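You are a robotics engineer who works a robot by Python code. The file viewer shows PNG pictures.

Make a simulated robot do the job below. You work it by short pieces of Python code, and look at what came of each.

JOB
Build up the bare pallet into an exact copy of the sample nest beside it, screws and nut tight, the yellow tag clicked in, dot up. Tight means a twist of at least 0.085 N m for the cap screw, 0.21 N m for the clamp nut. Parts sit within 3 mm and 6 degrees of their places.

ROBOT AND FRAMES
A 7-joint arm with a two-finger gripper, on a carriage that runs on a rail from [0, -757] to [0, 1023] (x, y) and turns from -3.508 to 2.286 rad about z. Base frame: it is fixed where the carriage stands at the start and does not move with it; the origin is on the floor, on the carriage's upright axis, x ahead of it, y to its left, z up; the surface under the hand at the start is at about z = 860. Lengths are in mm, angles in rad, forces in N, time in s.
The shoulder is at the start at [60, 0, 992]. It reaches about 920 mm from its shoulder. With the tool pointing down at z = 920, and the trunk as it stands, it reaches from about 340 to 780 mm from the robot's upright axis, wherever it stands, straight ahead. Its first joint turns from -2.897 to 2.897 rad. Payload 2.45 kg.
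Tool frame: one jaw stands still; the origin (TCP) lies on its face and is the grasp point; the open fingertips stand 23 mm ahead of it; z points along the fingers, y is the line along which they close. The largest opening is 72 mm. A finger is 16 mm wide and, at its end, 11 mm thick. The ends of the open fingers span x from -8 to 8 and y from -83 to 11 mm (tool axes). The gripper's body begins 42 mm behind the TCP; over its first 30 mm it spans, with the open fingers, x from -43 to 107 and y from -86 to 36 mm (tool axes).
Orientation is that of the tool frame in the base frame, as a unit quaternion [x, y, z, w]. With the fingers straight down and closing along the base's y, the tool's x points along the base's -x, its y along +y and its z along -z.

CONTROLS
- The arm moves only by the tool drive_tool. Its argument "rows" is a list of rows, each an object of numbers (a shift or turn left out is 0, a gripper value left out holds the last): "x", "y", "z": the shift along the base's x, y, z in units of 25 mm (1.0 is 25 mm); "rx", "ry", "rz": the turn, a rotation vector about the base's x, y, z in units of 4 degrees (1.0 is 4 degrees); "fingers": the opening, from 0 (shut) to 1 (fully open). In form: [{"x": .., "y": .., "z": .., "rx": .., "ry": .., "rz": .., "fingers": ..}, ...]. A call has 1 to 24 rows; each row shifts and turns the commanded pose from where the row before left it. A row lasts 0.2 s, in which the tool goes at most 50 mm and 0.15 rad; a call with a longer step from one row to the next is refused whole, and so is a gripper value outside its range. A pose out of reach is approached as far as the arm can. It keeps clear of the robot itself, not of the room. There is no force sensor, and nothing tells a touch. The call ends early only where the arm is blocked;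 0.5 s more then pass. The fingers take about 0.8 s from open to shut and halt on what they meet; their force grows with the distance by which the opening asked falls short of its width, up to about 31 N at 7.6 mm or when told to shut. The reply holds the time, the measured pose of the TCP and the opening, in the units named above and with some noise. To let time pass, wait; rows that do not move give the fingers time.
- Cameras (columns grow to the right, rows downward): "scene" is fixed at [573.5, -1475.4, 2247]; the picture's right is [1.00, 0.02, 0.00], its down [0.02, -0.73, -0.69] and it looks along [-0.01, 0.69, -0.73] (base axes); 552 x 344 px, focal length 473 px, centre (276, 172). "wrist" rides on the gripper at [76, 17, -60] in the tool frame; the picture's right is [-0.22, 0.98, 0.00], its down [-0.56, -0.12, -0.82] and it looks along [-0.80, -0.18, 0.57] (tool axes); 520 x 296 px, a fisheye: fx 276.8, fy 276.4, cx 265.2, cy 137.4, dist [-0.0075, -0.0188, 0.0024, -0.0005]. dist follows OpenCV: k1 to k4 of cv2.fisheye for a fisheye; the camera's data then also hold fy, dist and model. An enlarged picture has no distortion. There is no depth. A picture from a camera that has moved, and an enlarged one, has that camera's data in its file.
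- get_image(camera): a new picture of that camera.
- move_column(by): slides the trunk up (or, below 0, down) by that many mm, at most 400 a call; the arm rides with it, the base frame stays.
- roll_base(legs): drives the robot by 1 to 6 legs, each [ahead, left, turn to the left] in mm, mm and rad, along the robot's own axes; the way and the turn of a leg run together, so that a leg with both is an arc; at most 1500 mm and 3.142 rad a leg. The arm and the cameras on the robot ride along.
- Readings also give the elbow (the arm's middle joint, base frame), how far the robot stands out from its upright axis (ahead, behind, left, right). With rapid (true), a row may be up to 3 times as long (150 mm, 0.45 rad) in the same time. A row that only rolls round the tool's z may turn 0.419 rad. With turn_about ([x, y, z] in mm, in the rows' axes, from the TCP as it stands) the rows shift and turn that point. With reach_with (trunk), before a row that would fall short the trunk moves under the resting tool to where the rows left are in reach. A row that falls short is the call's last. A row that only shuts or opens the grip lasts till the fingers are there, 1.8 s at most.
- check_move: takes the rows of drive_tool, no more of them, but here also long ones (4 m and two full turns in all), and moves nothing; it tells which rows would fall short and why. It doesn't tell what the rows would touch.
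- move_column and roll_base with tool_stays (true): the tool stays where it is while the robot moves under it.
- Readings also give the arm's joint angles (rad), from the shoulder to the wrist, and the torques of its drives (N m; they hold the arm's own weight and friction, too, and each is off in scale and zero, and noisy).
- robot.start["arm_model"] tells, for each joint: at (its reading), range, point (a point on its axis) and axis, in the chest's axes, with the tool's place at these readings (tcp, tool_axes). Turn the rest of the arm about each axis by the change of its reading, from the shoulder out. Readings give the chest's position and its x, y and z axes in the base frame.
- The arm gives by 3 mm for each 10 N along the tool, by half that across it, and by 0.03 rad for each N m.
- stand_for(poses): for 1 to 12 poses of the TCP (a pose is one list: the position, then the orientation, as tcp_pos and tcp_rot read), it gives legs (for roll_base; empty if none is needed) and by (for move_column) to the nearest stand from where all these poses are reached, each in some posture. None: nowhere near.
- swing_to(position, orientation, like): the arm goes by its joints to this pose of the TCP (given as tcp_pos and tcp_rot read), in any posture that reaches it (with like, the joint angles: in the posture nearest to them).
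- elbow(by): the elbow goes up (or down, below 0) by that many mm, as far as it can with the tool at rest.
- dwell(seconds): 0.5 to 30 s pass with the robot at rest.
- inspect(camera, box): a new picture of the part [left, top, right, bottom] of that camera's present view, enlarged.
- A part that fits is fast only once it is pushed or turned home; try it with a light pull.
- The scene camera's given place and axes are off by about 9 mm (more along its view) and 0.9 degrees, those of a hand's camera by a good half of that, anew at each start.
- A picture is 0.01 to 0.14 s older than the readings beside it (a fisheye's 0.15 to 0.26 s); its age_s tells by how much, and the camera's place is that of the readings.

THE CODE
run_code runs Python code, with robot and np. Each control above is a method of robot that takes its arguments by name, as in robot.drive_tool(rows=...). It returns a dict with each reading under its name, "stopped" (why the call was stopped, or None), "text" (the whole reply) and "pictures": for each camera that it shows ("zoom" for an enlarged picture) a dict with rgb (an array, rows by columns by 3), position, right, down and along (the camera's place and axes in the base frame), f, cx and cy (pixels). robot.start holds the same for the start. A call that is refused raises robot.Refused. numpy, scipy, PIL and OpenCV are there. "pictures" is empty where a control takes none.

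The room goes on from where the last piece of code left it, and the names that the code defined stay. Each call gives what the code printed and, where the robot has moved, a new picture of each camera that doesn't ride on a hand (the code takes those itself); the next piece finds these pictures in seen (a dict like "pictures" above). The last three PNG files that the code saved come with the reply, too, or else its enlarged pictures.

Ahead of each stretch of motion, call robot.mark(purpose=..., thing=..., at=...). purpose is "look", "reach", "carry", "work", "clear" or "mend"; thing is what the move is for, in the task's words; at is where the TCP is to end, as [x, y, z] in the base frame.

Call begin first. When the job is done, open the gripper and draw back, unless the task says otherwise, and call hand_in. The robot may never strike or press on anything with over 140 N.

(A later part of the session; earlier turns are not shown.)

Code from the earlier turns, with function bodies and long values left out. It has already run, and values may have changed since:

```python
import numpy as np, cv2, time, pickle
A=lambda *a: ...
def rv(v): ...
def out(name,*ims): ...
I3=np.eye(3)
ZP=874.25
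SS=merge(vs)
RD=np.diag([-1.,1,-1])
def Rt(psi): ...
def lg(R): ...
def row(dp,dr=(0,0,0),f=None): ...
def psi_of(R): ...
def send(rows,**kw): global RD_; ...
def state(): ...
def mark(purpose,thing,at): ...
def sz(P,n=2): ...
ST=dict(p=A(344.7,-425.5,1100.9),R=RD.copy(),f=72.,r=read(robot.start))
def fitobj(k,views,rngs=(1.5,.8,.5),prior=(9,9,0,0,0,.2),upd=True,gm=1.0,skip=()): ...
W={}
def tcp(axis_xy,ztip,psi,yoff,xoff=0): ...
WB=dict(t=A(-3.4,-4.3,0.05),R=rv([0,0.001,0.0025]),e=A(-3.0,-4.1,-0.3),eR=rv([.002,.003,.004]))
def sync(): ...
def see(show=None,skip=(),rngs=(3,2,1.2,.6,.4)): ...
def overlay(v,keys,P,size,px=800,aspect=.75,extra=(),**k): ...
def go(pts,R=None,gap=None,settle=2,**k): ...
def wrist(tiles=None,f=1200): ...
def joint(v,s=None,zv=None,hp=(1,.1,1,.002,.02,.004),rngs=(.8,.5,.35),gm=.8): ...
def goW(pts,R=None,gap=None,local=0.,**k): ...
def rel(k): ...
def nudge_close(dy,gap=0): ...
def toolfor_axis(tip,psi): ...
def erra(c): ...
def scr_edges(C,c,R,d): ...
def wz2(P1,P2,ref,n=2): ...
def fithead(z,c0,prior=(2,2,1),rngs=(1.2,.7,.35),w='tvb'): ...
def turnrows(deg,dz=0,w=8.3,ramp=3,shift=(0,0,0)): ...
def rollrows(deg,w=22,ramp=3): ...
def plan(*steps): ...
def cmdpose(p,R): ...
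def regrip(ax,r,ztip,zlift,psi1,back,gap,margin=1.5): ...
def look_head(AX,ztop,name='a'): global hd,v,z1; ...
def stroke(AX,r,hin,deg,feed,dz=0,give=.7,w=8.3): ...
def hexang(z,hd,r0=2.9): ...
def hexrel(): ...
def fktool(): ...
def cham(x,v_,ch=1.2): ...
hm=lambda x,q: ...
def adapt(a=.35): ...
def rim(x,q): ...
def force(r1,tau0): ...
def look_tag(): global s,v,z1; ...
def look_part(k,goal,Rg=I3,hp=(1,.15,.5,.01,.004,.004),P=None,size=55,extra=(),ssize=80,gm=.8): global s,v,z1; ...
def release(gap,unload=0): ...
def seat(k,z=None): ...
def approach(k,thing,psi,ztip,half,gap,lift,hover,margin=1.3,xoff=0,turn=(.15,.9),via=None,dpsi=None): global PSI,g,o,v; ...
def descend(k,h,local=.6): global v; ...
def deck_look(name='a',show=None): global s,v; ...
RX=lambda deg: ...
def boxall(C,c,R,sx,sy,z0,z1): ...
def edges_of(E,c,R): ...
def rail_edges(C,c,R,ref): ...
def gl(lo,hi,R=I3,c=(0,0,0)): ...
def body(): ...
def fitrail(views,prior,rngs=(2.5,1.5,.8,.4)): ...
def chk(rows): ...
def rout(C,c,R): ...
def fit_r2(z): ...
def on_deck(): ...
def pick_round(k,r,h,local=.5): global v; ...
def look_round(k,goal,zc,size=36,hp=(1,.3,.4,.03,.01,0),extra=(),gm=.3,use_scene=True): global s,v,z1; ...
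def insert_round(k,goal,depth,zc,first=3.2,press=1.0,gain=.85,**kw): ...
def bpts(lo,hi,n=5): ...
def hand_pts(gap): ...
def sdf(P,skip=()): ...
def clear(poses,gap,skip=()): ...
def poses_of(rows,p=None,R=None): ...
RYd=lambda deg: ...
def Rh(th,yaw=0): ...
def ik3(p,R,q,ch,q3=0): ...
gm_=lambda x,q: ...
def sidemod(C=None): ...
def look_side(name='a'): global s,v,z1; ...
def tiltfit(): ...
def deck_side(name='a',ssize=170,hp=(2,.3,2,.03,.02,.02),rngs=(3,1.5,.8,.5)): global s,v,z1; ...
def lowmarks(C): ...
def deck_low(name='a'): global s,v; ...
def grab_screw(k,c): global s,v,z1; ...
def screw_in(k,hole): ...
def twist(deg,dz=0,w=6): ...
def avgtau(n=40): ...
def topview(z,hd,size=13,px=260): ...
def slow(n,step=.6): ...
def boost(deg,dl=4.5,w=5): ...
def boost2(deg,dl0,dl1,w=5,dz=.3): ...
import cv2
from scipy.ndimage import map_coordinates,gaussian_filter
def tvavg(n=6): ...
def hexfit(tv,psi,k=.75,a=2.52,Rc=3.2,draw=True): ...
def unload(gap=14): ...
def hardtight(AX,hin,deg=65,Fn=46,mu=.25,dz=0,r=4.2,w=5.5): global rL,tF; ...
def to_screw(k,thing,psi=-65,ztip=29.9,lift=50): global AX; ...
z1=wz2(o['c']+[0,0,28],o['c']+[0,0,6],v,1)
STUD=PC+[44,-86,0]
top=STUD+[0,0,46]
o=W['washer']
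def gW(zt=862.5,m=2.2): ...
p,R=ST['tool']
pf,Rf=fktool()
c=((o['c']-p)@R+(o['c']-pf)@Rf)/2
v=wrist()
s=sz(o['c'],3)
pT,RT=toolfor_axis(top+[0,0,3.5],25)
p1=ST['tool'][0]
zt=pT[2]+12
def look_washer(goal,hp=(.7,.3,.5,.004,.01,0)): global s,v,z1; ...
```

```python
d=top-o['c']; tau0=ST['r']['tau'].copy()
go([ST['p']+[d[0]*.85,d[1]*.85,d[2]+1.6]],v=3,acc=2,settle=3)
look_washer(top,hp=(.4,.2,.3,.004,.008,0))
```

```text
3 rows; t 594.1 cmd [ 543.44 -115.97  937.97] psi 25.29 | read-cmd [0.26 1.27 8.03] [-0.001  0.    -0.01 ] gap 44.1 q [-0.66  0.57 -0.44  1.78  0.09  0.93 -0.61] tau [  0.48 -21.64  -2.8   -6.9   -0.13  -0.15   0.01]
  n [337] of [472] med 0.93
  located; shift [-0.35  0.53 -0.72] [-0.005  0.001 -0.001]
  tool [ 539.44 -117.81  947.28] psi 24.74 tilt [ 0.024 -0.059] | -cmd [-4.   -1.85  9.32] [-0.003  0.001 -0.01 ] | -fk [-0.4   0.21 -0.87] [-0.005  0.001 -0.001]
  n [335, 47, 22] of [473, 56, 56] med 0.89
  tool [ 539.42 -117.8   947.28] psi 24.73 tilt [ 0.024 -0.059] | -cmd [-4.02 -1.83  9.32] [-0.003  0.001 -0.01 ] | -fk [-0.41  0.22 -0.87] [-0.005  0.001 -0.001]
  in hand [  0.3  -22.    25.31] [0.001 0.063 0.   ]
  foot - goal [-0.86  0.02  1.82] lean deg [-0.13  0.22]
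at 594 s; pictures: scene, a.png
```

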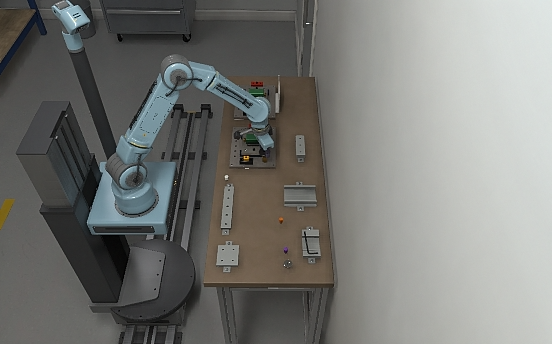

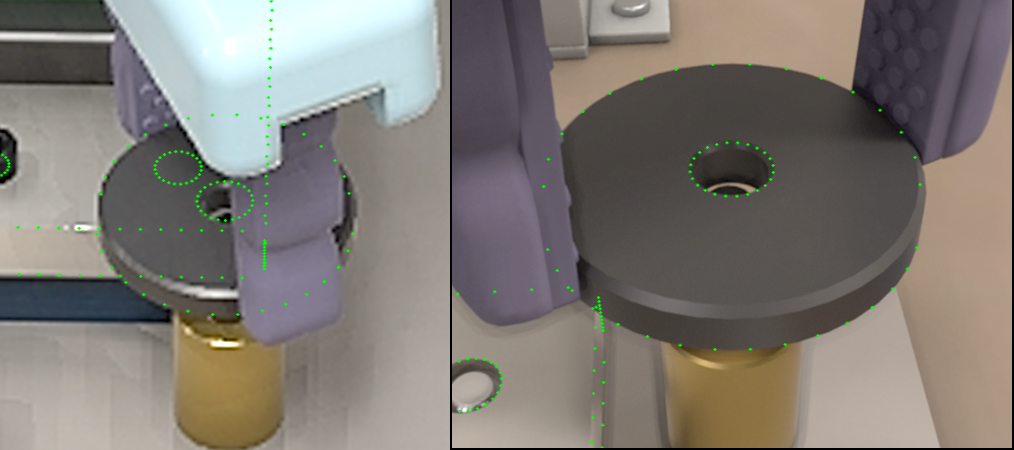

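```python
d=top-o['c']; p0=ST['p'].copy(); dxy=A(d[0]*.7,d[1]*.7,0)
go([p0+dxy+[0,0,-.6],p0+dxy+[0,0,d[2]-3.5]],v=2,acc=1.5,rad=.3)
print(force(ST['r'],tau0).round(1))
look_washer(top,hp=(.3,.2,.3,.004,.008,0))
```

```text
4 rows; t 595.6 cmd [ 544.04 -115.98  932.64] psi 25.29 | read-cmd [-0.14  2.38  7.96] [-0.001 -0.002 -0.01 ] gap 44.1 q [-0.66  0.58 -0.43  1.78  0.1   0.91 -0.61] tau [  1.69 -21.65  -3.09  -6.68   0.02  -0.21   0.05]
[-0.4 -0.1  0.1]
  n [338] of [438] med 0.94
  located; shift [-0.85  0.9  -0.55] [-0.003  0.001 -0.003]
  tool [ 539.98 -118.01  940.72] psi 24.73 tilt [ 0.024 -0.059] | -cmd [-4.06 -2.03  8.08] [-0.003  0.001 -0.01 ] | -fk [-0.89  0.5  -0.7 ] [-0.003  0.001 -0.003]
  n [333, 47, 22] of [446, 56, 56] med 0.93
  tool [ 539.97 -118.01  940.72] psi 24.72 tilt [ 0.024 -0.059] | -cmd [-4.07 -2.03  8.07] [-0.003  0.001 -0.01 ] | -fk [-0.89  0.5  -0.7 ] [-0.003  0.001 -0.003]
  in hand [  0.32 -22.    25.3 ] [0.001 0.063 0.   ]
  foot - goal [-0.31 -0.2  -4.72] lean deg [-0.15  0.21]
at 596 s; pictures: scene, a.png
```

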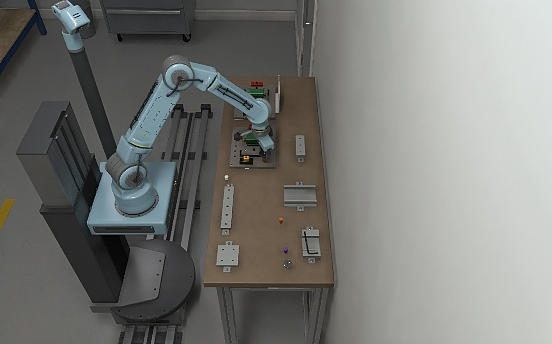

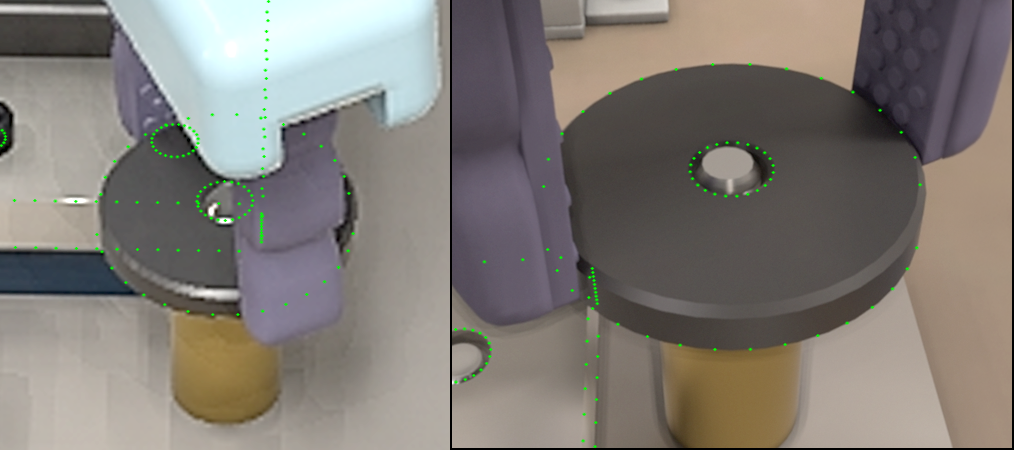

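```python
go([ST['p']+[.2,.3,-13.9]],v=4,acc=2)
print(force(ST['r'],tau0).round(1))
look_washer(STUD+[0,0,28],hp=(.3,.2,.3,.004,.008,0))
```

```text
6 rows; t 597.3 cmd [ 544.24 -115.68  918.74] psi 25.29 | read-cmd [0.66 2.18 9.16] [-0.003 -0.    -0.01 ] gap 44.1 q [-0.65  0.6  -0.42  1.79  0.12  0.88 -0.61] tau [  1.14 -20.75  -2.73  -6.17  -0.09  -0.24  -0.01]
[-0.8  0.5 -1.7]
  n [325] of [405] med 1.04
  located; shift [-0.67 -0.12 -0.15] [-0.002  0.001 -0.004]
  tool [ 539.97 -117.7   928.56] psi 24.73 tilt [ 0.023 -0.059] | -cmd [-4.27 -2.02  9.81] [-0.003  0.001 -0.01 ] | -fk [-0.66 -0.58 -0.24] [-0.002  0.001 -0.004]
  n [326, 45, 18] of [408, 56, 56] med 0.99
  tool [ 539.97 -117.69  928.56] psi 24.73 tilt [ 0.023 -0.059] | -cmd [-4.27 -2.01  9.82] [-0.003  0.001 -0.01 ] | -fk [-0.66 -0.57 -0.23] [-0.002  0.001 -0.004]
  in hand [  0.29 -21.96  25.25] [0.002 0.063 0.   ]
  foot - goal [-0.3   0.15  1.18] lean deg [-0.15  0.29]
at 597 s; pictures: scene, a.png
```

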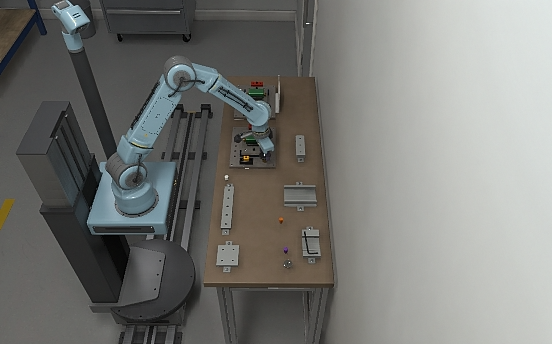

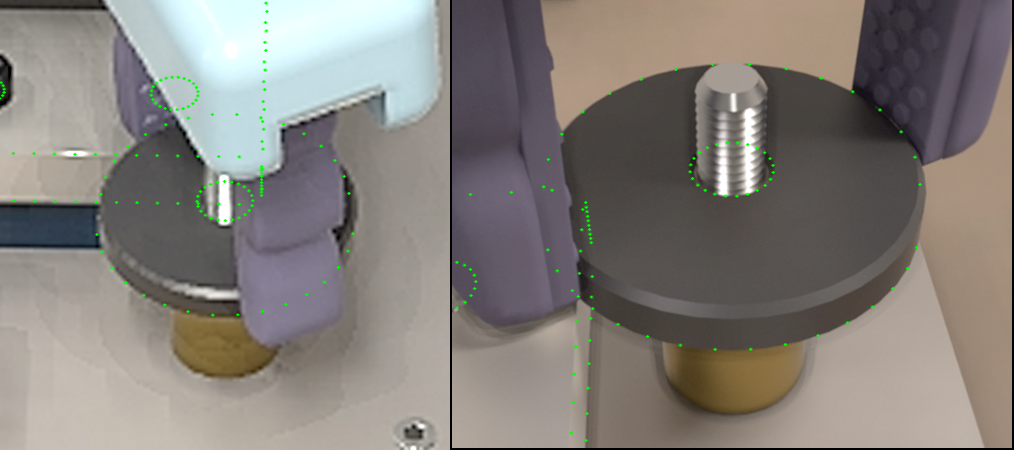

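```python
mark('clear','black washer',ST['tool'][0]+[0,0,30])
release(52,-.6); W['washer']['c']=STUD+[0,0,28.3]; W['washer']['R']=I3.copy(); W['washer']['holes']=[]
WB['e']=A(-4.3,-2.3,8.4)
W['nut']['cyls']=[(0,0,13.95,4.9,14.3,'tb')]
p1,R1=fktool(); o=W['nut']; PSI=100; g=tcp(o['c'],866.2,PSI,13.95+2.0); b=R1@A(0,1.2,0); zt=936+23
mark('reach','knurled clamp nut',g)
goW([p1+b+[0,0,4],[p1[0]+b[0],p1[1]+b[1],zt],[g[0],g[1],g[2]+45],g+[0,0,14]],Rt(PSI),gap=37,fing=(.22,1),rad=20,turn=(.12,.9),acc=6,dpsi=75)
v=see(show='b'); rel('nut'); adapt(.25)
s=sz(o['c']+[0,0,8],3); x=fitobj('nut',[v,s],prior=(1.5,1.5,0,0,0,0),upd=False); z1=wz2(o['c']+[0,0,18],o['c']+[0,0,0],v,1)
out('a',overlay(s,['nut'],o['c']+[0,0,8],60,450,1),overlay(z1,['nut'],o['c']+[0,0,9],46,560,.8,gain=1.1))
```

```text
t 598.0 cmd [ 544.24 -115.68  918.14] psi 25.29 | read-cmd [-1.84  2.98  8.36] [-0.003 -0.    -0.01 ] gap 51.9 q [-0.65  0.6  -0.42  1.8   0.12  0.87 -0.61] tau [  1.28 -21.28  -3.17  -5.94  -0.1   -0.2   -0.05]
23 rows; t 603.3 cmd [ 624.27 -615.86  894.8 ] psi 100.38 | read-cmd [-1.47  0.66  8.8 ] [ 0.003 -0.002 -0.01 ] gap 36.7 q [ 0.5   0.92 -0.05  1.16 -0.3   1.25 -2.64] tau [  0.47 -28.8   -1.16  -7.68   0.05  -0.06   0.07]
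  n [275] of [278] med 0.95
  located; shift [-0.54 -1.74 -0.07] [-0.004  0.001 -0.003]
  tool [ 619.62 -620.83  903.52] psi 99.81 tilt [-0.001 -0.002] | -cmd [-4.65 -4.98  8.72] [-0.002 -0.002 -0.01 ] | -fk [-0.34 -1.98 -0.34] [-0.004  0.001 -0.003]
  nut in tool [ -2.71 -16.65  43.55]
  e [-4.39 -2.97  8.48] [-0.001 -0.    -0.007] t [-3.89 -5.57 -0.5 ]
  n [27, 13] of [32, 32] med 1.1
  fit nut moved [-0.03  0.06  0.  ] [0. 0. 0.] -> [ 635.64 -615.32  860.  ] yaw 0.00
at 603 s; pictures: scene, b.png, a.png
```

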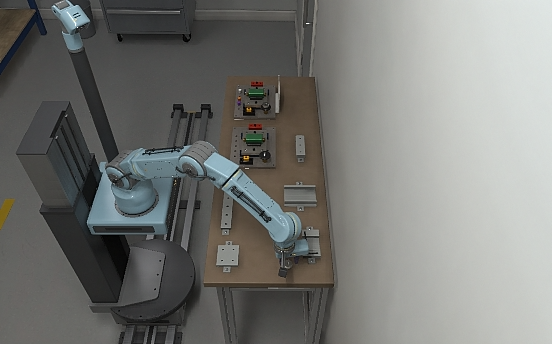

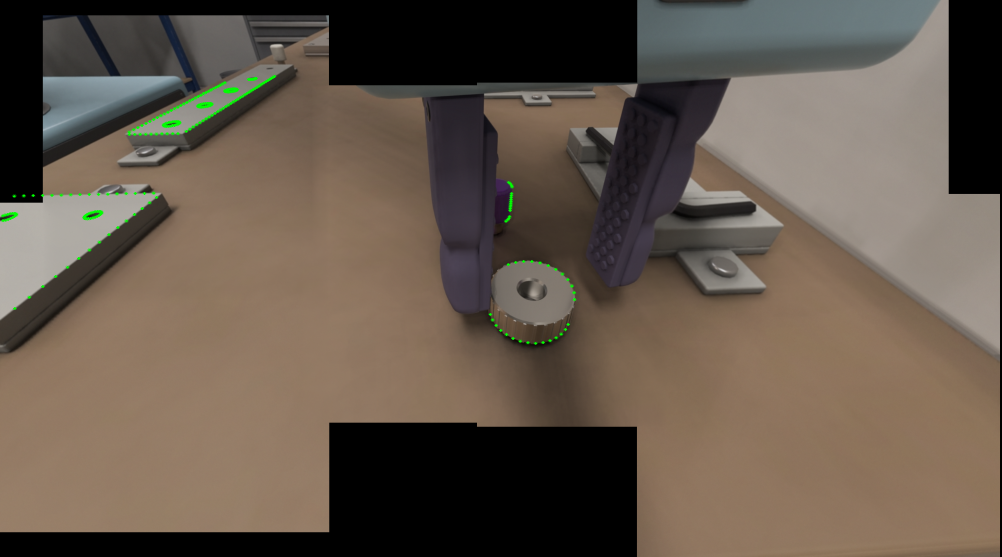

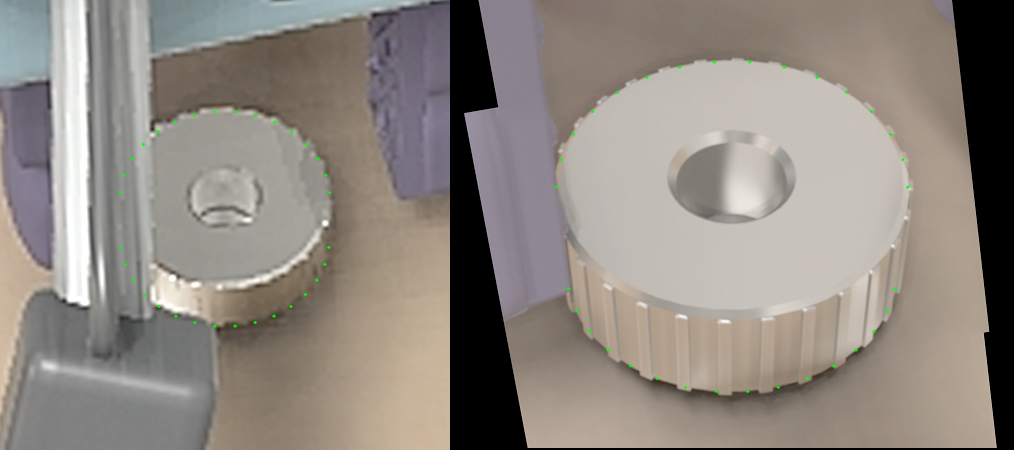

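```python
o['holes']=[(0,0,15,5.05)]; o['cyls']=[(0,0,14.05,4.9,14.3,'tb')]
pick_round('nut',14.0,10,local=.7)
pT,RT=toolfor_axis(top+[0,0,3.0],177); p1=ST['tool'][0]; zt=pT[2]+12
mark('carry','clamp nut onto the stud',pT)
goW([[p1[0],p1[1],zt-25],[p1[0]-15,p1[1]+70,zt],[pT[0],pT[1],zt],pT],RT,rad=22,acc=6,turn=(.1,.9),dpsi=77)
def look_nut(goal,hp=(.7,.3,.5,.005,.012,0)):
    global v,s,z1
    v=see(rngs=(2,1.2,.6,.4)); s=sz(o['c'],3); z1=wz2(o['c']+[0,0,18],o['c']+[0,0,0],v,1); z1=joint(v,s,z1,hp=hp,rngs=(1.2,.8,.5,.35),gm=.6); erra(goal)
    out('a',overlay(s,['nut','washer'],o['c']+[0,0,0],66,450,1),overlay(z1,['nut','washer'],o['c']+[0,0,5],46,500,.9,gain=1.1))
look_nut(top); adapt()
```

```text
5 rows; t 604.8 cmd [ 624.53 -613.78  880.55] psi 100.53 | read-cmd [-1.13 -0.42  9.05] [ 0.002 -0.004 -0.012] gap 36.7 q [ 0.48  0.93 -0.08  1.18 -0.26  1.22 -2.64] tau [  1.08 -29.11  -0.48  -7.48   0.11  -0.07   0.07]
  n [225] of [289] med 0.97
  located; shift [ 1.32 -0.42 -0.19] [-0.005  0.003  0.004]
  tool [ 620.63 -619.01  889.82] psi 100.19 tilt [-0.004  0.001] | -cmd [-3.9  -5.23  9.27] [-0.006 -0.    -0.006] | -fk [ 0.87 -0.69 -0.59] [-0.005  0.003  0.004]
  nut in tool [ -1.03 -15.5   29.79]
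t 606.1 cmd [ 625.92 -613.53  880.55] psi 100.53 | read-cmd [-0.22  0.03  6.95] [-0.002  0.001 -0.012] gap 26.6 q [ 0.48  0.94 -0.09  1.15 -0.26  1.24 -2.64] tau [  1.16 -28.87  -0.88  -8.05   0.    -0.05   0.1 ]
  n [213] of [218] med 0.52
  located; shift [0.03 0.35 0.15] [-0.004 -0.002  0.   ]
  tool [ 622.47 -617.75  889.53] psi 99.95 tilt [-0.001  0.005] | -cmd [-3.44 -4.22  8.98] [-0.002  0.003 -0.01 ] | -fk [ 0.14  0.15 -0.09] [-0.004 -0.002  0.   ]
  stood at [ -0.05 -13.55  29.46]
22 rows; t 611.0 cmd [ 554.43 -147.65  944.23] psi 177.43 | read-cmd [0.07 3.45 7.27] [-0.001 -0.002 -0.011] gap 26.6 q [ 0.04  0.6   0.47  1.73 -0.61  1.04 -2.79] tau [  0.94 -21.84   2.25  -6.63   0.03  -0.21   0.11]
  n [722] of [746] med 1.0
  located; shift [0.93 0.37 0.52] [-0.004 -0.002 -0.001]
  tool [ 550.94 -148.68  952.22] psi 176.93 tilt [-0.001 -0.002] | -cmd [-3.49 -1.03  7.99] [-0.001 -0.003 -0.009] | -fk [1.08 0.17 0.26] [-0.004 -0.002 -0.001]
  n [718, 43, 9] of [742, 56, 56] med 0.98
  tool [ 550.95 -148.66  952.25] psi 176.93 tilt [-0.001 -0.002] | -cmd [-3.49 -1.01  8.02] [-0.002 -0.003 -0.009] | -fk [1.08 0.18 0.29] [-0.004 -0.002 -0.001]
  in hand [ -0.54 -13.35  29.05] [ 0.001 -0.006  0.   ]
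  foot - goal [0.5  2.01 2.95] lean deg [ 0.19 -0.04]
  e [-4.07 -2.29  8.32] [-0.001 -0.001 -0.008] t [-3.51 -5.51 -0.4 ]
at 611 s; pictures: scene, a.png
```

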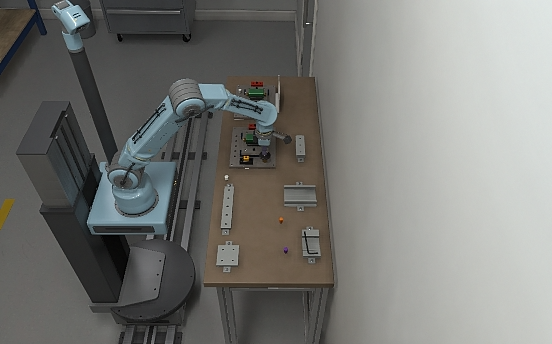

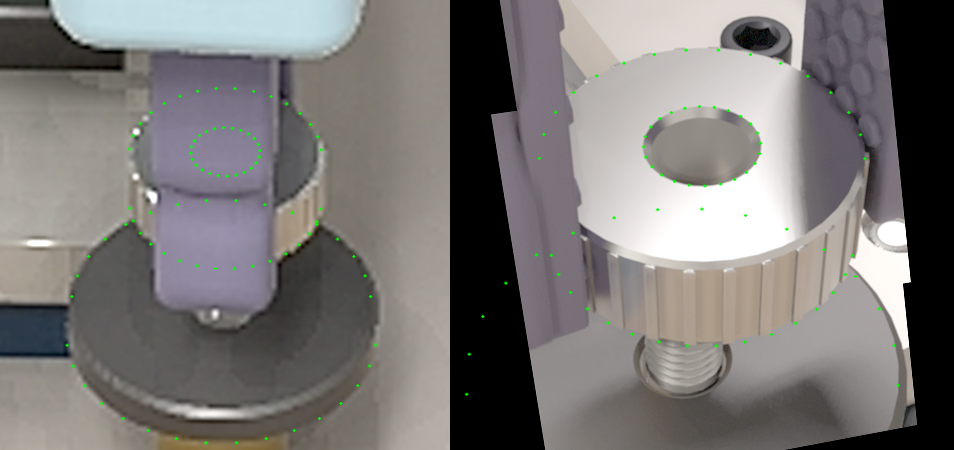

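```python
d=top-o['c']; tau0=ST['r']['tau'].copy()
go([ST['p']+[d[0]*.8,d[1]*.85,d[2]+1.2]],v=3,acc=2,settle=3)
look_nut(top,hp=(.3,.2,.3,.004,.008,0))
```

```text
3 rows; t 612.3 cmd [ 554.04 -149.35  942.49] psi 177.43 | read-cmd [-1.84  1.45  8.81] [-0.001 -0.002 -0.011] gap 26.6 q [ 0.04  0.59  0.47  1.74 -0.61  1.04 -2.79] tau [  1.32 -21.96   1.88  -7.5    0.06   0.11   0.04]
  n [708] of [734] med 0.98
  located; shift [0.2  0.38 0.08] [-0.004 -0.002 -0.001]
  tool [ 550.   -151.99  951.51] psi 176.96 tilt [-0.    -0.003] | -cmd [-4.04 -2.63  9.02] [-0.001 -0.003 -0.008] | -fk [ 0.35  0.18 -0.18] [-0.004 -0.002 -0.001]
  n [708, 43, 9] of [733, 56, 56] med 0.93
  tool [ 549.99 -151.99  951.5 ] psi 176.96 tilt [-0.    -0.003] | -cmd [-4.04 -2.63  9.01] [-0.001 -0.003 -0.008] | -fk [ 0.34  0.18 -0.19] [-0.004 -0.002 -0.001]
  in hand [ -0.6  -13.35  29.05] [ 0.001 -0.009  0.   ]
  foot - goal [-0.5 -1.3  2.2] lean deg [ 0.33 -0.1 ]
at 612 s; pictures: scene, a.png
```

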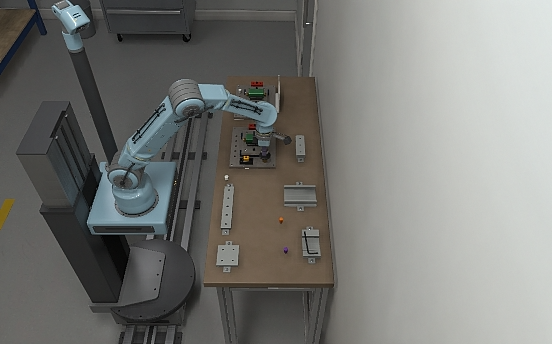

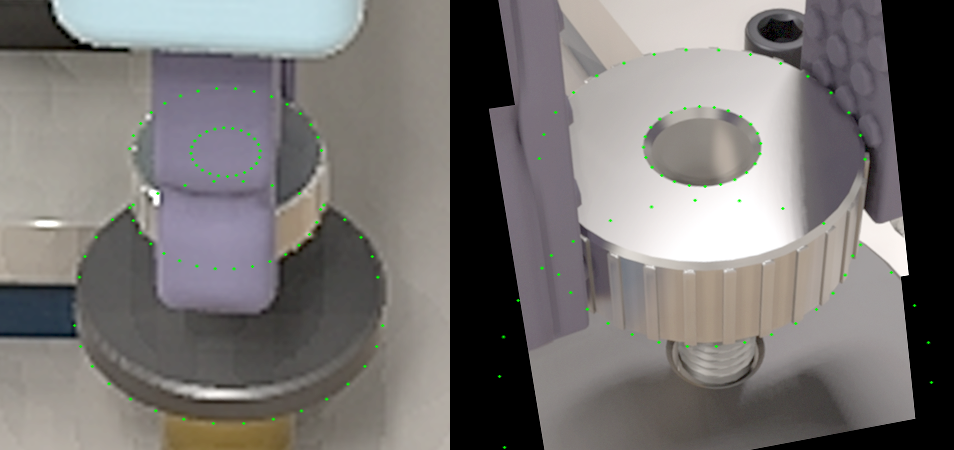

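```python
d=top-o['c']; p0=ST['p'].copy(); dxy=A(d[0]*.6,d[1]*.6,0)
go([p0+dxy+[0,0,-.8],p0+dxy+[0,0,d[2]-3.5]],v=2,acc=1.5,rad=.3)
print(force(ST['r'],tau0).round(1))
look_nut(top,hp=(.3,.2,.3,.004,.008,0))
```

```text
5 rows; t 613.8 cmd [ 554.34 -148.58  936.79] psi 177.43 | read-cmd [-1.14  2.58  6.71] [-0.001 -0.002 -0.011] gap 26.6 q [ 0.04  0.6   0.47  1.74 -0.61  1.02 -2.78] tau [  1.06 -22.35   2.13  -6.62  -0.06  -0.18   0.16]
[-0.6 -0.5  1. ]
  n [677] of [698] med 0.99
  located; shift [-0.14  0.75  0.02] [-0.003 -0.002  0.   ]
  tool [ 550.3  -150.44  944.94] psi 177.00 tilt [ 0.001 -0.001] | -cmd [-4.04 -1.86  8.15] [-0.    -0.002 -0.007] | -fk [-0.02  0.59 -0.19] [-0.003 -0.002  0.   ]
  n [683, 43, 9] of [703, 56, 56] med 0.96
  tool [ 550.31 -150.44  944.94] psi 177.00 tilt [ 0.001 -0.001] | -cmd [-4.03 -1.86  8.15] [-0.    -0.002 -0.007] | -fk [-0.01  0.59 -0.19] [-0.003 -0.002  0.   ]
  in hand [ -0.63 -13.33  28.98] [ 0.002 -0.013  0.   ]
  foot - goal [-0.28  0.26 -4.28] lean deg [ 0.67 -0.19]
at 614 s; pictures: scene, a.png
```

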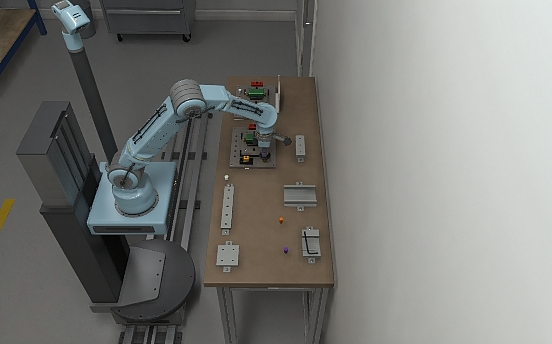

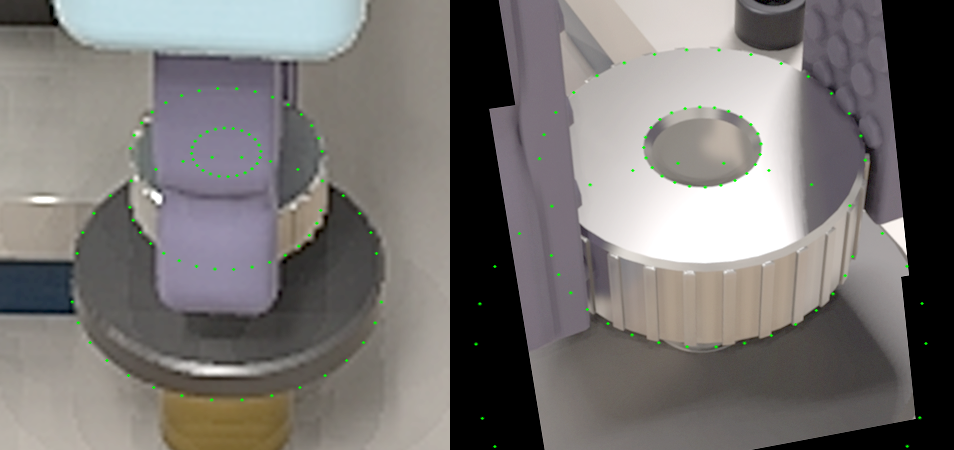

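```python
zb=ST['tool'][0][2]
go([ST['p']+[0.1,-.1,-4.3]],v=2,acc=1.5)
print(force(ST['r'],tau0).round(1))
look_nut(STUD,hp=(.2,.2,.2,.004,.004,0)); print('went',ST['tool'][0][2]-zb)
```

```text
4 rows; t 615.1 cmd [ 554.44 -148.68  932.49] psi 177.43 | read-cmd [-0.44  2.68 10.61] [ 0.001 -0.002 -0.009] gap 26.6 q [ 0.04  0.6   0.47  1.74 -0.61  1.02 -2.78] tau [  2.94 -20.64   1.09  -5.56  -0.2   -0.01   0.07]
[-0.7 -3.4 -2.2]
  n [673] of [698] med 0.98
  located; shift [ 0.18  0.66 -0.45] [-0.004 -0.003  0.001]
  tool [ 550.09 -150.37  943.34] psi 177.00 tilt [ 0.001 -0.003] | -cmd [-4.35 -1.69 10.85] [ 0.    -0.004 -0.007] | -fk [ 0.32  0.35 -0.75] [-0.004 -0.003  0.001]
  n [672, 42, 9] of [695, 56, 56] med 0.96
  tool [ 550.09 -150.36  943.35] psi 177.00 tilt [ 0.001 -0.004] | -cmd [-4.35 -1.69 10.86] [ 0.    -0.004 -0.007] | -fk [ 0.32  0.35 -0.74] [-0.004 -0.003  0.001]
  in hand [ -0.48 -13.32  29.13] [ 0.003 -0.013 -0.   ]
  foot - goal [-0.29  0.32 39.98] lean deg [ 0.55 -0.24]
went -1.5889667841643131
at 615 s; pictures: scene, a.png
```

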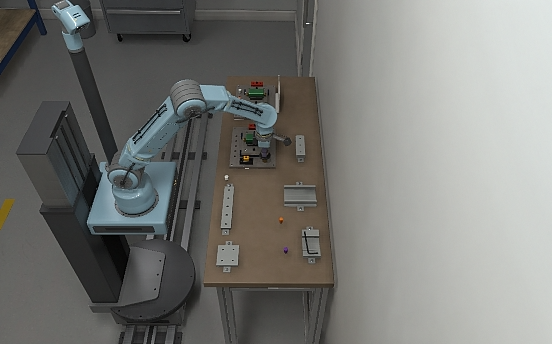

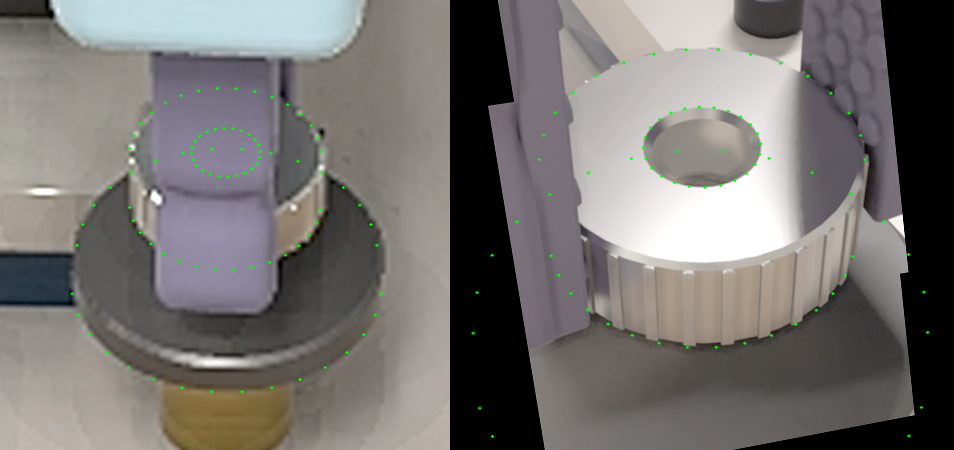

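```python
AX=STUD.copy(); mark('work','clamp nut: screw it down clockwise',tcp(AX,ZP+45,-178,13.4))
h=A(-.4,-13.35,21); rows=turnrows(-355,-0.3,shift=(0,-.3,.3))
for i in range(0,len(rows),23):
    part=rows[i:i+23]+([row([0,0,0])]*2 if i+23>=len(rows) else [])
    ok=send(part[:24],turn_about=(ST['R']@h).tolist()); state()
    if not ok: break
look_nut(STUD,hp=(.5,.3,.5,.004,.004,0))
```

```text
t 620.1 cmd [ 555.21 -122.25  932.64] psi -4.20 | read-cmd [0.29 1.55 9.96] [-0.001 -0.004 -0.009] gap 26.6 q [-0.56  0.6  -0.33  1.71 -0.03  1.01 -0.05] tau [  1.44 -19.89  -3.27  -5.82  -0.26   0.27   0.1 ]
t 624.9 cmd [ 555.6  -148.94  932.49] psi -177.57 | read-cmd [-0.6   3.44  9.71] [ 0.003 -0.    -0.016] gap 26.6 q [-1.    0.91 -1.2   1.74  0.53  1.39  2.25] tau [  3.56 -20.92 -10.13  -4.44  -0.57  -0.62   0.07]
  n [682] of [706] med 0.93
  located; shift [0.17 1.43 0.13] [-0.004 -0.003  0.003]
  tool [ 551.38 -150.33  942.09] psi -178.18 tilt [ 0.002 -0.002] | -cmd [-4.23 -1.39  9.6 ] [ 0.001 -0.002 -0.011] | -fk [ 0.3   0.97 -0.18] [-0.004 -0.003  0.003]
  n [691, 43, 9] of [718, 56, 56] med 0.89
  tool [ 551.38 -150.34  942.09] psi -178.19 tilt [ 0.002 -0.001] | -cmd [-4.23 -1.4   9.6 ] [ 0.001 -0.002 -0.011] | -fk [ 0.3   0.96 -0.18] [-0.004 -0.003  0.003]
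  in hand [ -0.47 -13.26  28.96] [ 0.003 -0.012 -0.   ]
  foot - goal [-0.17  0.27 38.9 ] lean deg [ 0.64 -0.24]
at 625 s; pictures: scene, a.png
```

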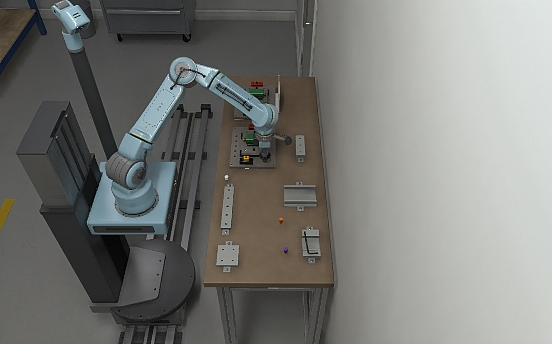

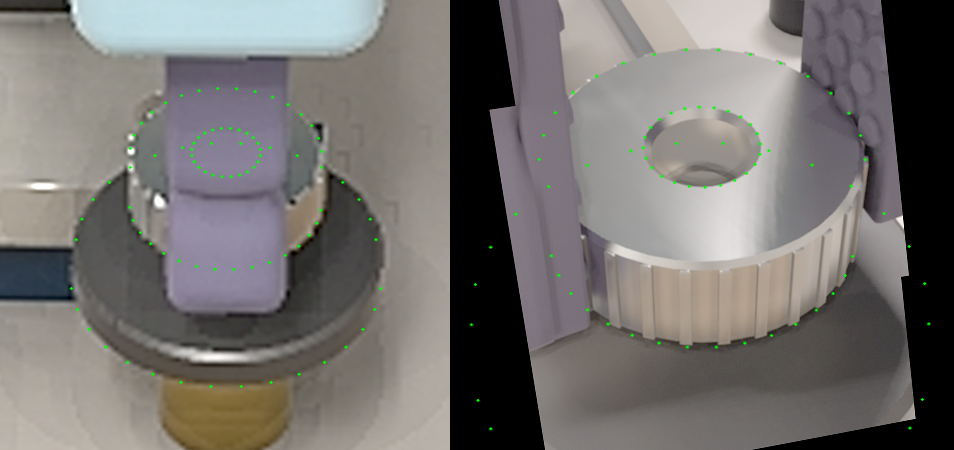

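```python
ST['held']=None; o=W['nut']; o['c']=STUD+[0,0,38.8]; o['R']=I3.copy(); W['washer']['cyls']=[(0,0,22.9,0.3,5.0,''),(0,0,22.1,5,6,'')]
def look_nut2(name='a',foot=None):
    global v,z1
    if foot is not None: o['c']=STUD+[0,0,foot]
    v=see(rngs=(2,1.2,.6,.4),skip=('nut',)); z1=wz2(o['c']+[0,0,18],o['c']+[0,0,0],v,1)
    fitobj('nut',[z1],rngs=(1.5,.8,.4),prior=(.15,.3,1.5,0,0,0),gm=.6); p,R=ST['tool']; hin=(o['c']+[0,0,10]-p)@R
    print('  nut foot',(o['c']-STUD).round(2),'in hand',hin.round(2),'tips',round(p[2]-23-ZP,2))
    out(name,overlay(z1,['nut'],o['c']+[0,0,7],44,450,.85,gain=1.1)); return hin
def nut_cycle(foot,deg=355,feed=1.25):
    regrip(AX,14,ZP+foot+5.5,ZP+foot+19,177,355,35,margin=2.0)
    hin=look_nut2('b',foot); adapt(.5); tips=ST['tool'][0][2]-23-ZP
    assert abs(hin[0])<3 and -19<hin[1]<-13.8
    stroke(AX,14,A(np.clip(hin[0],-.5,.5),0,hin[2]),deg,feed,dz=float(np.clip(foot+5.8-tips,-1.5,1.5)),give=.65)
    return look_nut2('a',foot-feed)
WB['e']=A(-4.1,-2.0,8.6)
hin=nut_cycle(38.8)
```

```text
t 625.5 cmd [ 555.6  -148.94  932.49] psi -177.57 | read-cmd [ 1.1  -0.06 10.61] [ 0.003  0.002 -0.018] gap 35.4 q [-1.    0.91 -1.2   1.74  0.53  1.39  2.25] tau [  0.82 -22.09  -7.78  -4.89   0.22   0.1   -0.07]
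27 rows t 631.7 cmd [ 553.95 -151.31  932.95] psi 177.45 | read-cmd [0.45 0.81 9.95] [ 0.001 -0.005 -0.013] gap 35.4 q [ 0.04  0.61  0.46  1.75 -0.61  1.01 -2.78] tau [  1.2  -22.3    2.04  -7.19   0.1   -0.06   0.02]
  n [677] of [699] med 0.94
  located; shift [0.15 0.93 1.16] [-0.004 -0.004  0.002]
  tool [ 550.34 -154.21  942.3 ] psi 176.90 tilt [ 0.    -0.003] | -cmd [-3.61 -2.9   9.35] [-0.001 -0.004 -0.01 ] | -fk [0.35 0.52 0.75] [-0.004 -0.004  0.002]
  n [51] of [56] med 0.55
  fit nut moved [-0.    0.17  0.08] [0. 0. 0.] -> [ 550.69 -137.16  913.13] yaw 0.00
  nut foot [-0.    0.17 38.88] in hand [ -0.64 -17.02  19.17] tips 45.05
  e [-3.85 -2.45  8.97] [-0.001 -0.003 -0.009] t [-3.33 -5.25 -0.02]
closed: [ 0.52  3.05 -0.45] t 632.9 cmd [ 554.47 -148.26  932.5 ] psi 177.45 | read-cmd [0.63 0.76 7.7 ] [ 0.001 -0.005 -0.013] gap 26.5 q [ 0.04  0.61  0.46  1.75 -0.61  1.01 -2.77] tau [  1.79 -22.45   1.36  -6.47  -0.09   0.03   0.02]
t 637.9 cmd [ 555.   -121.51  931.86] psi -4.18 | read-cmd [-0.5   0.51  7.94] [ 0.001 -0.003 -0.015] gap 26.5 q [-0.58  0.61 -0.36  1.71 -0.    1.01 -0.06] tau [ -0.33 -22.4   -1.54  -7.33   0.37   0.09   0.09]
t 642.7 cmd [ 555.64 -148.21  931.25] psi -177.55 | read-cmd [-1.64  1.61  9.35] [-0.001 -0.001 -0.021] gap 26.5 q [-1.01  0.93 -1.22  1.74  0.55  1.41  2.23] tau [ -0.16 -23.88  -9.09  -5.39   0.19   0.42   0.06]
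  n [662] of [692] med 0.9
  located; shift [ 0.9   0.56 -0.07] [-0.004 -0.002  0.006]
  tool [ 551.66 -150.25  940.59] psi -178.16 tilt [-0.004 -0.001] | -cmd [-3.98 -2.04  9.33] [-0.005 -0.002 -0.011] | -fk [ 0.94 -0.11 -0.33] [-0.004 -0.002  0.006]
  n [42] of [56] med 1.07
  fit nut moved [0.02 0.22 0.14] [0. 0. 0.] -> [ 550.71 -137.11  911.94] yaw 0.00
  nut foot [ 0.02  0.22 37.69] in hand [ -0.54 -13.24  18.59] tips 43.34
at 643 s; pictures: scene, b.png, a.png
```

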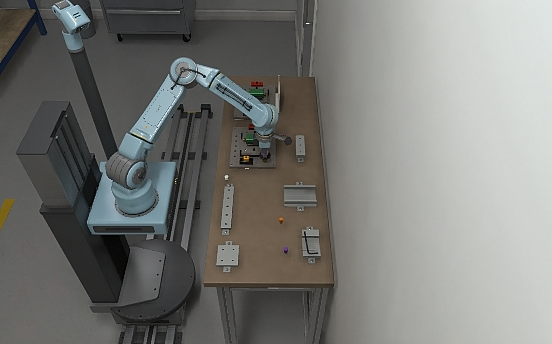

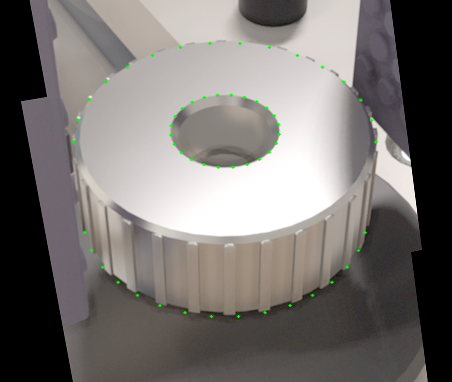

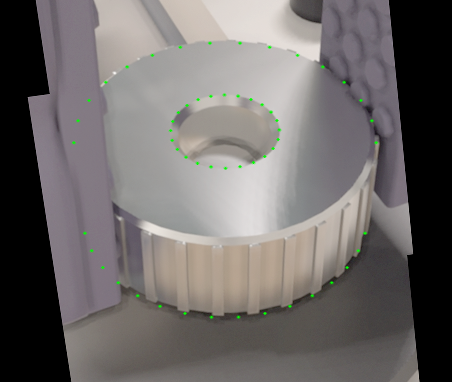

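```python
hin=nut_cycle(37.65)
```

```text
t 643.3 cmd [ 555.64 -148.21  931.25] psi -177.55 | read-cmd [-0.64  0.81 11.55] [-0.003 -0.003 -0.021] gap 35.2 q [-1.01  0.93 -1.23  1.74  0.55  1.41  2.24] tau [  0.44 -22.01  -7.63  -5.32   0.31   0.41   0.03]
27 rows t 649.6 cmd [ 553.71 -150.86  931.43] psi 177.50 | read-cmd [ 0.09  1.36 10.77] [-0.003 -0.005 -0.016] gap 35.2 q [ 0.02  0.6   0.43  1.74 -0.59  1.01 -2.79] tau [  0.56 -22.31   1.86  -6.98   0.08  -0.05   0.1 ]
  n [681] of [705] med 0.82
  located; shift [-0.07 -0.28 -0.93] [-0.004 -0.002 -0.001]
  tool [ 550.69 -154.14  942.12] psi 176.72 tilt [-0.005 -0.002] | -cmd [-3.01 -3.28 10.7 ] [-0.005 -0.005 -0.014] | -fk [ 0.04 -0.5  -1.15] [-0.004 -0.002 -0.001]
  n [50] of [56] med 0.72
  fit nut moved [-0.02  0.15 -0.04] [0. 0. 0.] -> [ 550.67 -137.18  911.86] yaw 0.00
  nut foot [-0.02  0.15 37.61] in hand [ -1.05 -17.03  20.18] tips 44.87
  e [-3.43 -2.87  9.83] [-0.003 -0.004 -0.011] t [-3.31 -5.5  -0.6 ]
closed: [ 0.39  3.03 -1.42] t 650.8 cmd [ 554.1  -147.83  930.  ] psi 177.50 | read-cmd [-1.2   1.23 10.8 ] [-0.003 -0.005 -0.016] gap 26.9 q [ 0.01  0.6   0.43  1.74 -0.59  1.   -2.78] tau [  1.37 -21.62   1.41  -6.56  -0.08   0.16   0.03]
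t 655.8 cmd [ 554.53 -121.1   929.37] psi -4.13 | read-cmd [0.77 1.6  9.23] [ 0.002 -0.003 -0.014] gap 26.9 q [-0.58  0.61 -0.36  1.71  0.    1.   -0.07] tau [  1.56 -20.94  -3.89  -4.52  -0.31   0.67   0.12]
t 660.6 cmd [ 555.26 -147.78  928.75] psi -177.50 | read-cmd [0.14 0.98 9.45] [-0.002 -0.001 -0.024] gap 26.9 q [-1.01  0.95 -1.23  1.74  0.55  1.42  2.22] tau [  0.75 -24.13  -8.49  -4.85   0.09   0.38  -0.02]
  n [660] of [685] med 0.92
  located; shift [0.3  0.48 0.31] [-0.004 -0.004  0.001]
  tool [ 552.14 -150.41  939.2 ] psi -178.55 tilt [-0.004  0.001] | -cmd [-3.13 -2.63 10.44] [-0.004 -0.002 -0.018] | -fk [ 0.49  0.19 -0.02] [-0.004 -0.004  0.001]
  n [43] of [56] med 1.15
  fit nut moved [0.07 0.19 0.08] [0. 0. 0.] -> [ 550.76 -137.14  910.73] yaw 0.00
  nut foot [ 0.07  0.19 36.48] in hand [ -1.03 -13.36  18.42] tips 41.95
at 661 s; pictures: scene, b.png, a.png
```

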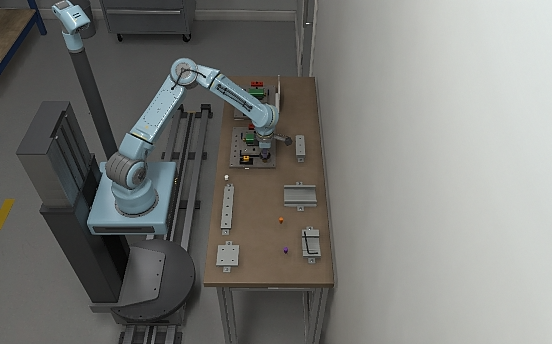

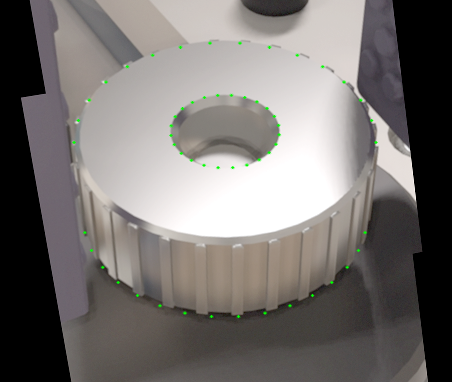

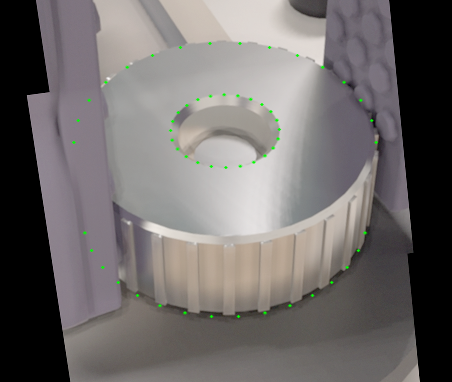

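```python
def ribs(z,c=None):
    """phase of the 24 ribs about the stud, in the world, from the near side of the knurl"""
    c=o['c'] if c is None else c; u=(z.C-c)[:2]; b=np.arctan2(u[1],u[0]); ph=b+np.radians(np.linspace(-22.5,37.5,481)[:-1]); sig=0
    G_=z.img.astype(float).mean(2)
    for zz in np.linspace(6.5,12.5,7):
        uv=z.proj(c+np.stack([14.1*np.cos(ph),14.1*np.sin(ph),np.full_like(ph,zz)],1)); sig=sig+map_coordinates(G_,[uv[:,1],uv[:,0]],order=1)
    e=np.abs(np.gradient(gaussian_filter(sig,1.2)))**.7; a=np.sum((e-e.mean())*np.exp(1j*24*ph)); t_=np.degrees(np.angle(a))/24%15
    print('  ribs world %.1f, against tool %.1f (strength %.2f)'%(t_,(t_-psi_of(ST['tool'][1]))%15,abs(a)/e.sum())); return t_
ribs(z1)
def nut_cycle(foot,deg=355,feed=1.25):
    regrip(AX,14,ZP+foot+5.0,ZP+foot+19,177,355,35,margin=1.6)
    hin=look_nut2('b',foot); ribs(z1); adapt(.5); tips=ST['tool'][0][2]-23-ZP
    assert abs(hin[0])<3 and -19<hin[1]<-13.8
    stroke(AX,14,A(np.clip(hin[0],-.5,.5),0,hin[2]),deg,feed,dz=float(np.clip(foot+5.8-tips,-1.5,1.5)),give=.65)
    hin=look_nut2('a',foot-feed); ribs(z1); return hin
hin=nut_cycle(36.4)
```

```text
ribs world 2.2, against tool 0.7 (strength 0.08)
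t 661.2 cmd [ 555.26 -147.78  928.75] psi -177.50 | read-cmd [-0.76  1.38 11.45] [-0.002 -0.001 -0.024] gap 34.4 q [-1.01  0.94 -1.23  1.74  0.55  1.42  2.22] tau [  0.52 -21.6   -7.53  -5.33   0.26   0.49   0.07]
27 rows t 667.4 cmd [ 553.31 -150.04  928.82] psi 177.64 | read-cmd [-1.21  2.24 11.58] [-0.001 -0.004 -0.021] gap 34.4 q [ 0.    0.6   0.4   1.75 -0.56  1.   -2.8 ] tau [  0.97 -21.95   2.34  -6.79   0.06  -0.13   0.05]
  n [679] of [703] med 0.95
  located; shift [-0.32  0.7   0.67] [-0.003 -0.002 -0.001]
  tool [ 549.7  -152.06  940.19] psi 176.59 tilt [-0.    -0.001] | -cmd [-3.61 -2.02 11.38] [-0.003 -0.005 -0.018] | -fk [-0.18  0.58  0.44] [-0.003 -0.002 -0.001]
  n [49] of [56] med 0.57
  fit nut moved [0.02 0.14 0.05] [0. 0. 0.] -> [ 550.71 -137.19  910.7 ] yaw 0.00
  nut foot [ 0.02  0.14 36.45] in hand [  0.1  -14.92  19.49] tips 42.94
  ribs world 3.4, against tool 6.8 (strength 0.05)
  e [-3.52 -2.44 10.61] [-0.003 -0.005 -0.015] t [-3.4  -5.21 -0.38]
closed: [ 0.34  1.77 -0.74] t 668.4 cmd [ 553.64 -148.27  928.07] psi 177.64 | read-cmd [-1.54  2.37  9.93] [-0.001 -0.004 -0.021] gap 26.5 q [-0.    0.6   0.4   1.75 -0.56  1.   -2.8 ] tau [  0.62 -21.88   1.68  -7.01  -0.07   0.07   0.11]
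t 673.5 cmd [ 555.16 -121.52  927.43] psi -3.99 | read-cmd [ 0.74  1.42 12.87] [ 0.005  0.002 -0.026] gap 26.5 q [-0.62  0.62 -0.42  1.71  0.04  1.02 -0.11] tau [  2.78 -22.55  -4.19  -5.45  -0.46   0.02   0.13]
t 678.8 cmd [ 554.81 -148.27  926.82] psi -177.36 | read-cmd [-2.01  0.37 13.28] [-0.004 -0.    -0.022] gap 26.5 q [-1.02  0.96 -1.26  1.74  0.57  1.44  2.2 ] tau [  0.28 -26.24 -10.11  -5.2   -0.15   0.36   0.09]
  n [669] of [694] med 0.93
  located; shift [ 0.52  1.29 -0.39] [-0.003 -0.002  0.002]
  tool [ 550.96 -150.5   938.43] psi -178.39 tilt [-0.004  0.001] | -cmd [-3.86 -2.23 11.61] [-0.006 -0.004 -0.018] | -fk [ 0.61  0.98 -0.61] [-0.003 -0.002  0.002]
  n [44] of [56] med 1.08
  fit nut moved [-0.01  0.23  0.06] [0. 0. 0.] -> [ 550.68 -137.1   909.46] yaw 0.00
  nut foot [-0.01  0.23 35.21] in hand [  0.11 -13.47  18.92] tips 41.18
  ribs world 10.9, against tool 9.3 (strength 0.06)
at 679 s; pictures: scene, b.png, a.png
```

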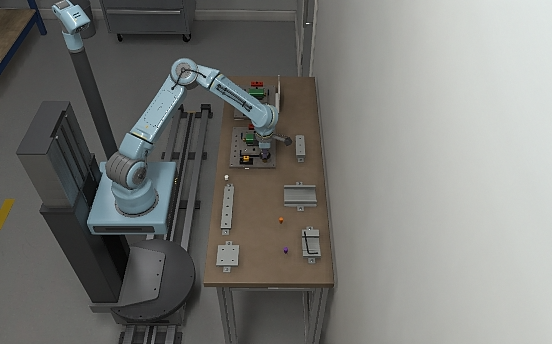

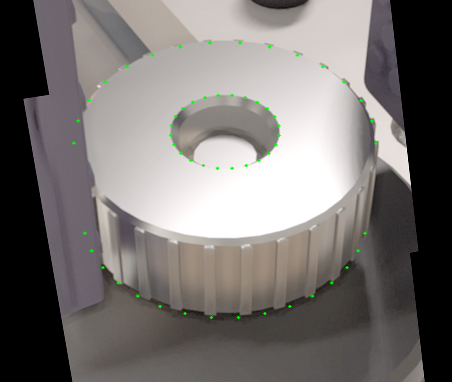

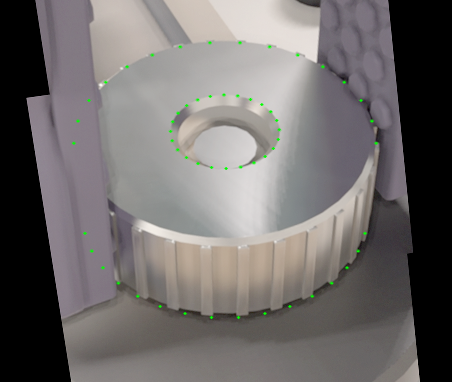

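```python
import copy
def unwrap(z,c=None,b=None,span=70,px=12):
    c=STUD+[0,0,o['c'][2]-ZP] if c is None else c; u=(z.C-c)[:2]; b=np.degrees(np.arctan2(u[1],u[0])) if b is None else b
    a=np.round(b/15)*15+np.arange(-span/2,span/2,1/px); zz=np.linspace(15.5,4,70); Aa,Zz=np.meshgrid(np.radians(a),zz)
    P=c+np.stack([14.15*np.cos(Aa),14.15*np.sin(Aa),Zz],-1).reshape(-1,3); uv=z.proj(P).reshape(len(zz),len(a),2).astype(np.float32)
    im=cv2.remap(z.img,uv[...,0],uv[...,1],cv2.INTER_CUBIC).copy()
    for k in range(len(a)):
        if abs((a[k]+7.5)%15-7.5)<.5/px: im[-6:,k]=(255,0,0); im[:4,k]=(255,0,0)
    return im
UW=[unwrap(z1)]
s2=sz(STUD+[0,300,35],3); s=sz(STUD+[0,0,35],3)
W['tmpw']=dict(W['washer']); W['tmpw']=copy.deepcopy(W['washer']); W['tmpw']['cyls']=[(0,0,22.9,0.3,5.0,'b'),(0,0,22.1,5,6,'t')]
W['tmpn']=copy.deepcopy(W['nut'])
ims=[]
for dy,sv in ((300,SS if False else s2),(0,s)):
    W['tmpw']['c']=STUD+[0,dy,28.3]; W['tmpn']['c']=STUD+[0,dy,35]
    for k in ('tmpw','tmpn'):
        try: fitobj(k,[sv],rngs=(1.5,.8,.4),prior=(.3,.02,2,0,0,0),skip=('smp','washer','nut','spacer')); print(k,dy,(W[k]['c']-STUD).round(2))
        except Exception as e: print(k,e)
    ims.append(overlay(sv,['tmpw','tmpn'],STUD+[0,dy,33],66,450,1))
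del W['tmpw'],W['tmpn']
out('a',*ims); out('b',UW[0])
```

```text
n [0] of [32] med 0.0
  fit tmpw moved [0. 0. 0.] [0. 0. 0.] -> [550.69 162.67 902.55] yaw 0.00
tmpw 300 [  0.  300.   28.3]
  n [0] of [56] med 0.0
  fit tmpn moved [0. 0. 0.] [0. 0. 0.] -> [550.69 162.67 909.25] yaw 0.00
tmpn 300 [  0. 300.  35.]
  n [24] of [32] med 0.35
  fit tmpw moved [0.14 0.   0.29] [0. 0. 0.] -> [ 550.83 -137.33  902.84] yaw 0.00
tmpw 0 [ 0.14  0.   28.59]
  n [8] of [56] med 0.37
  fit tmpn moved [0.06 0.   0.55] [0. 0. 0.] -> [ 550.75 -137.33  909.8 ] yaw 0.00
tmpn 0 [ 0.06  0.   35.55]
at 679 s; pictures: a.png, b.png
```

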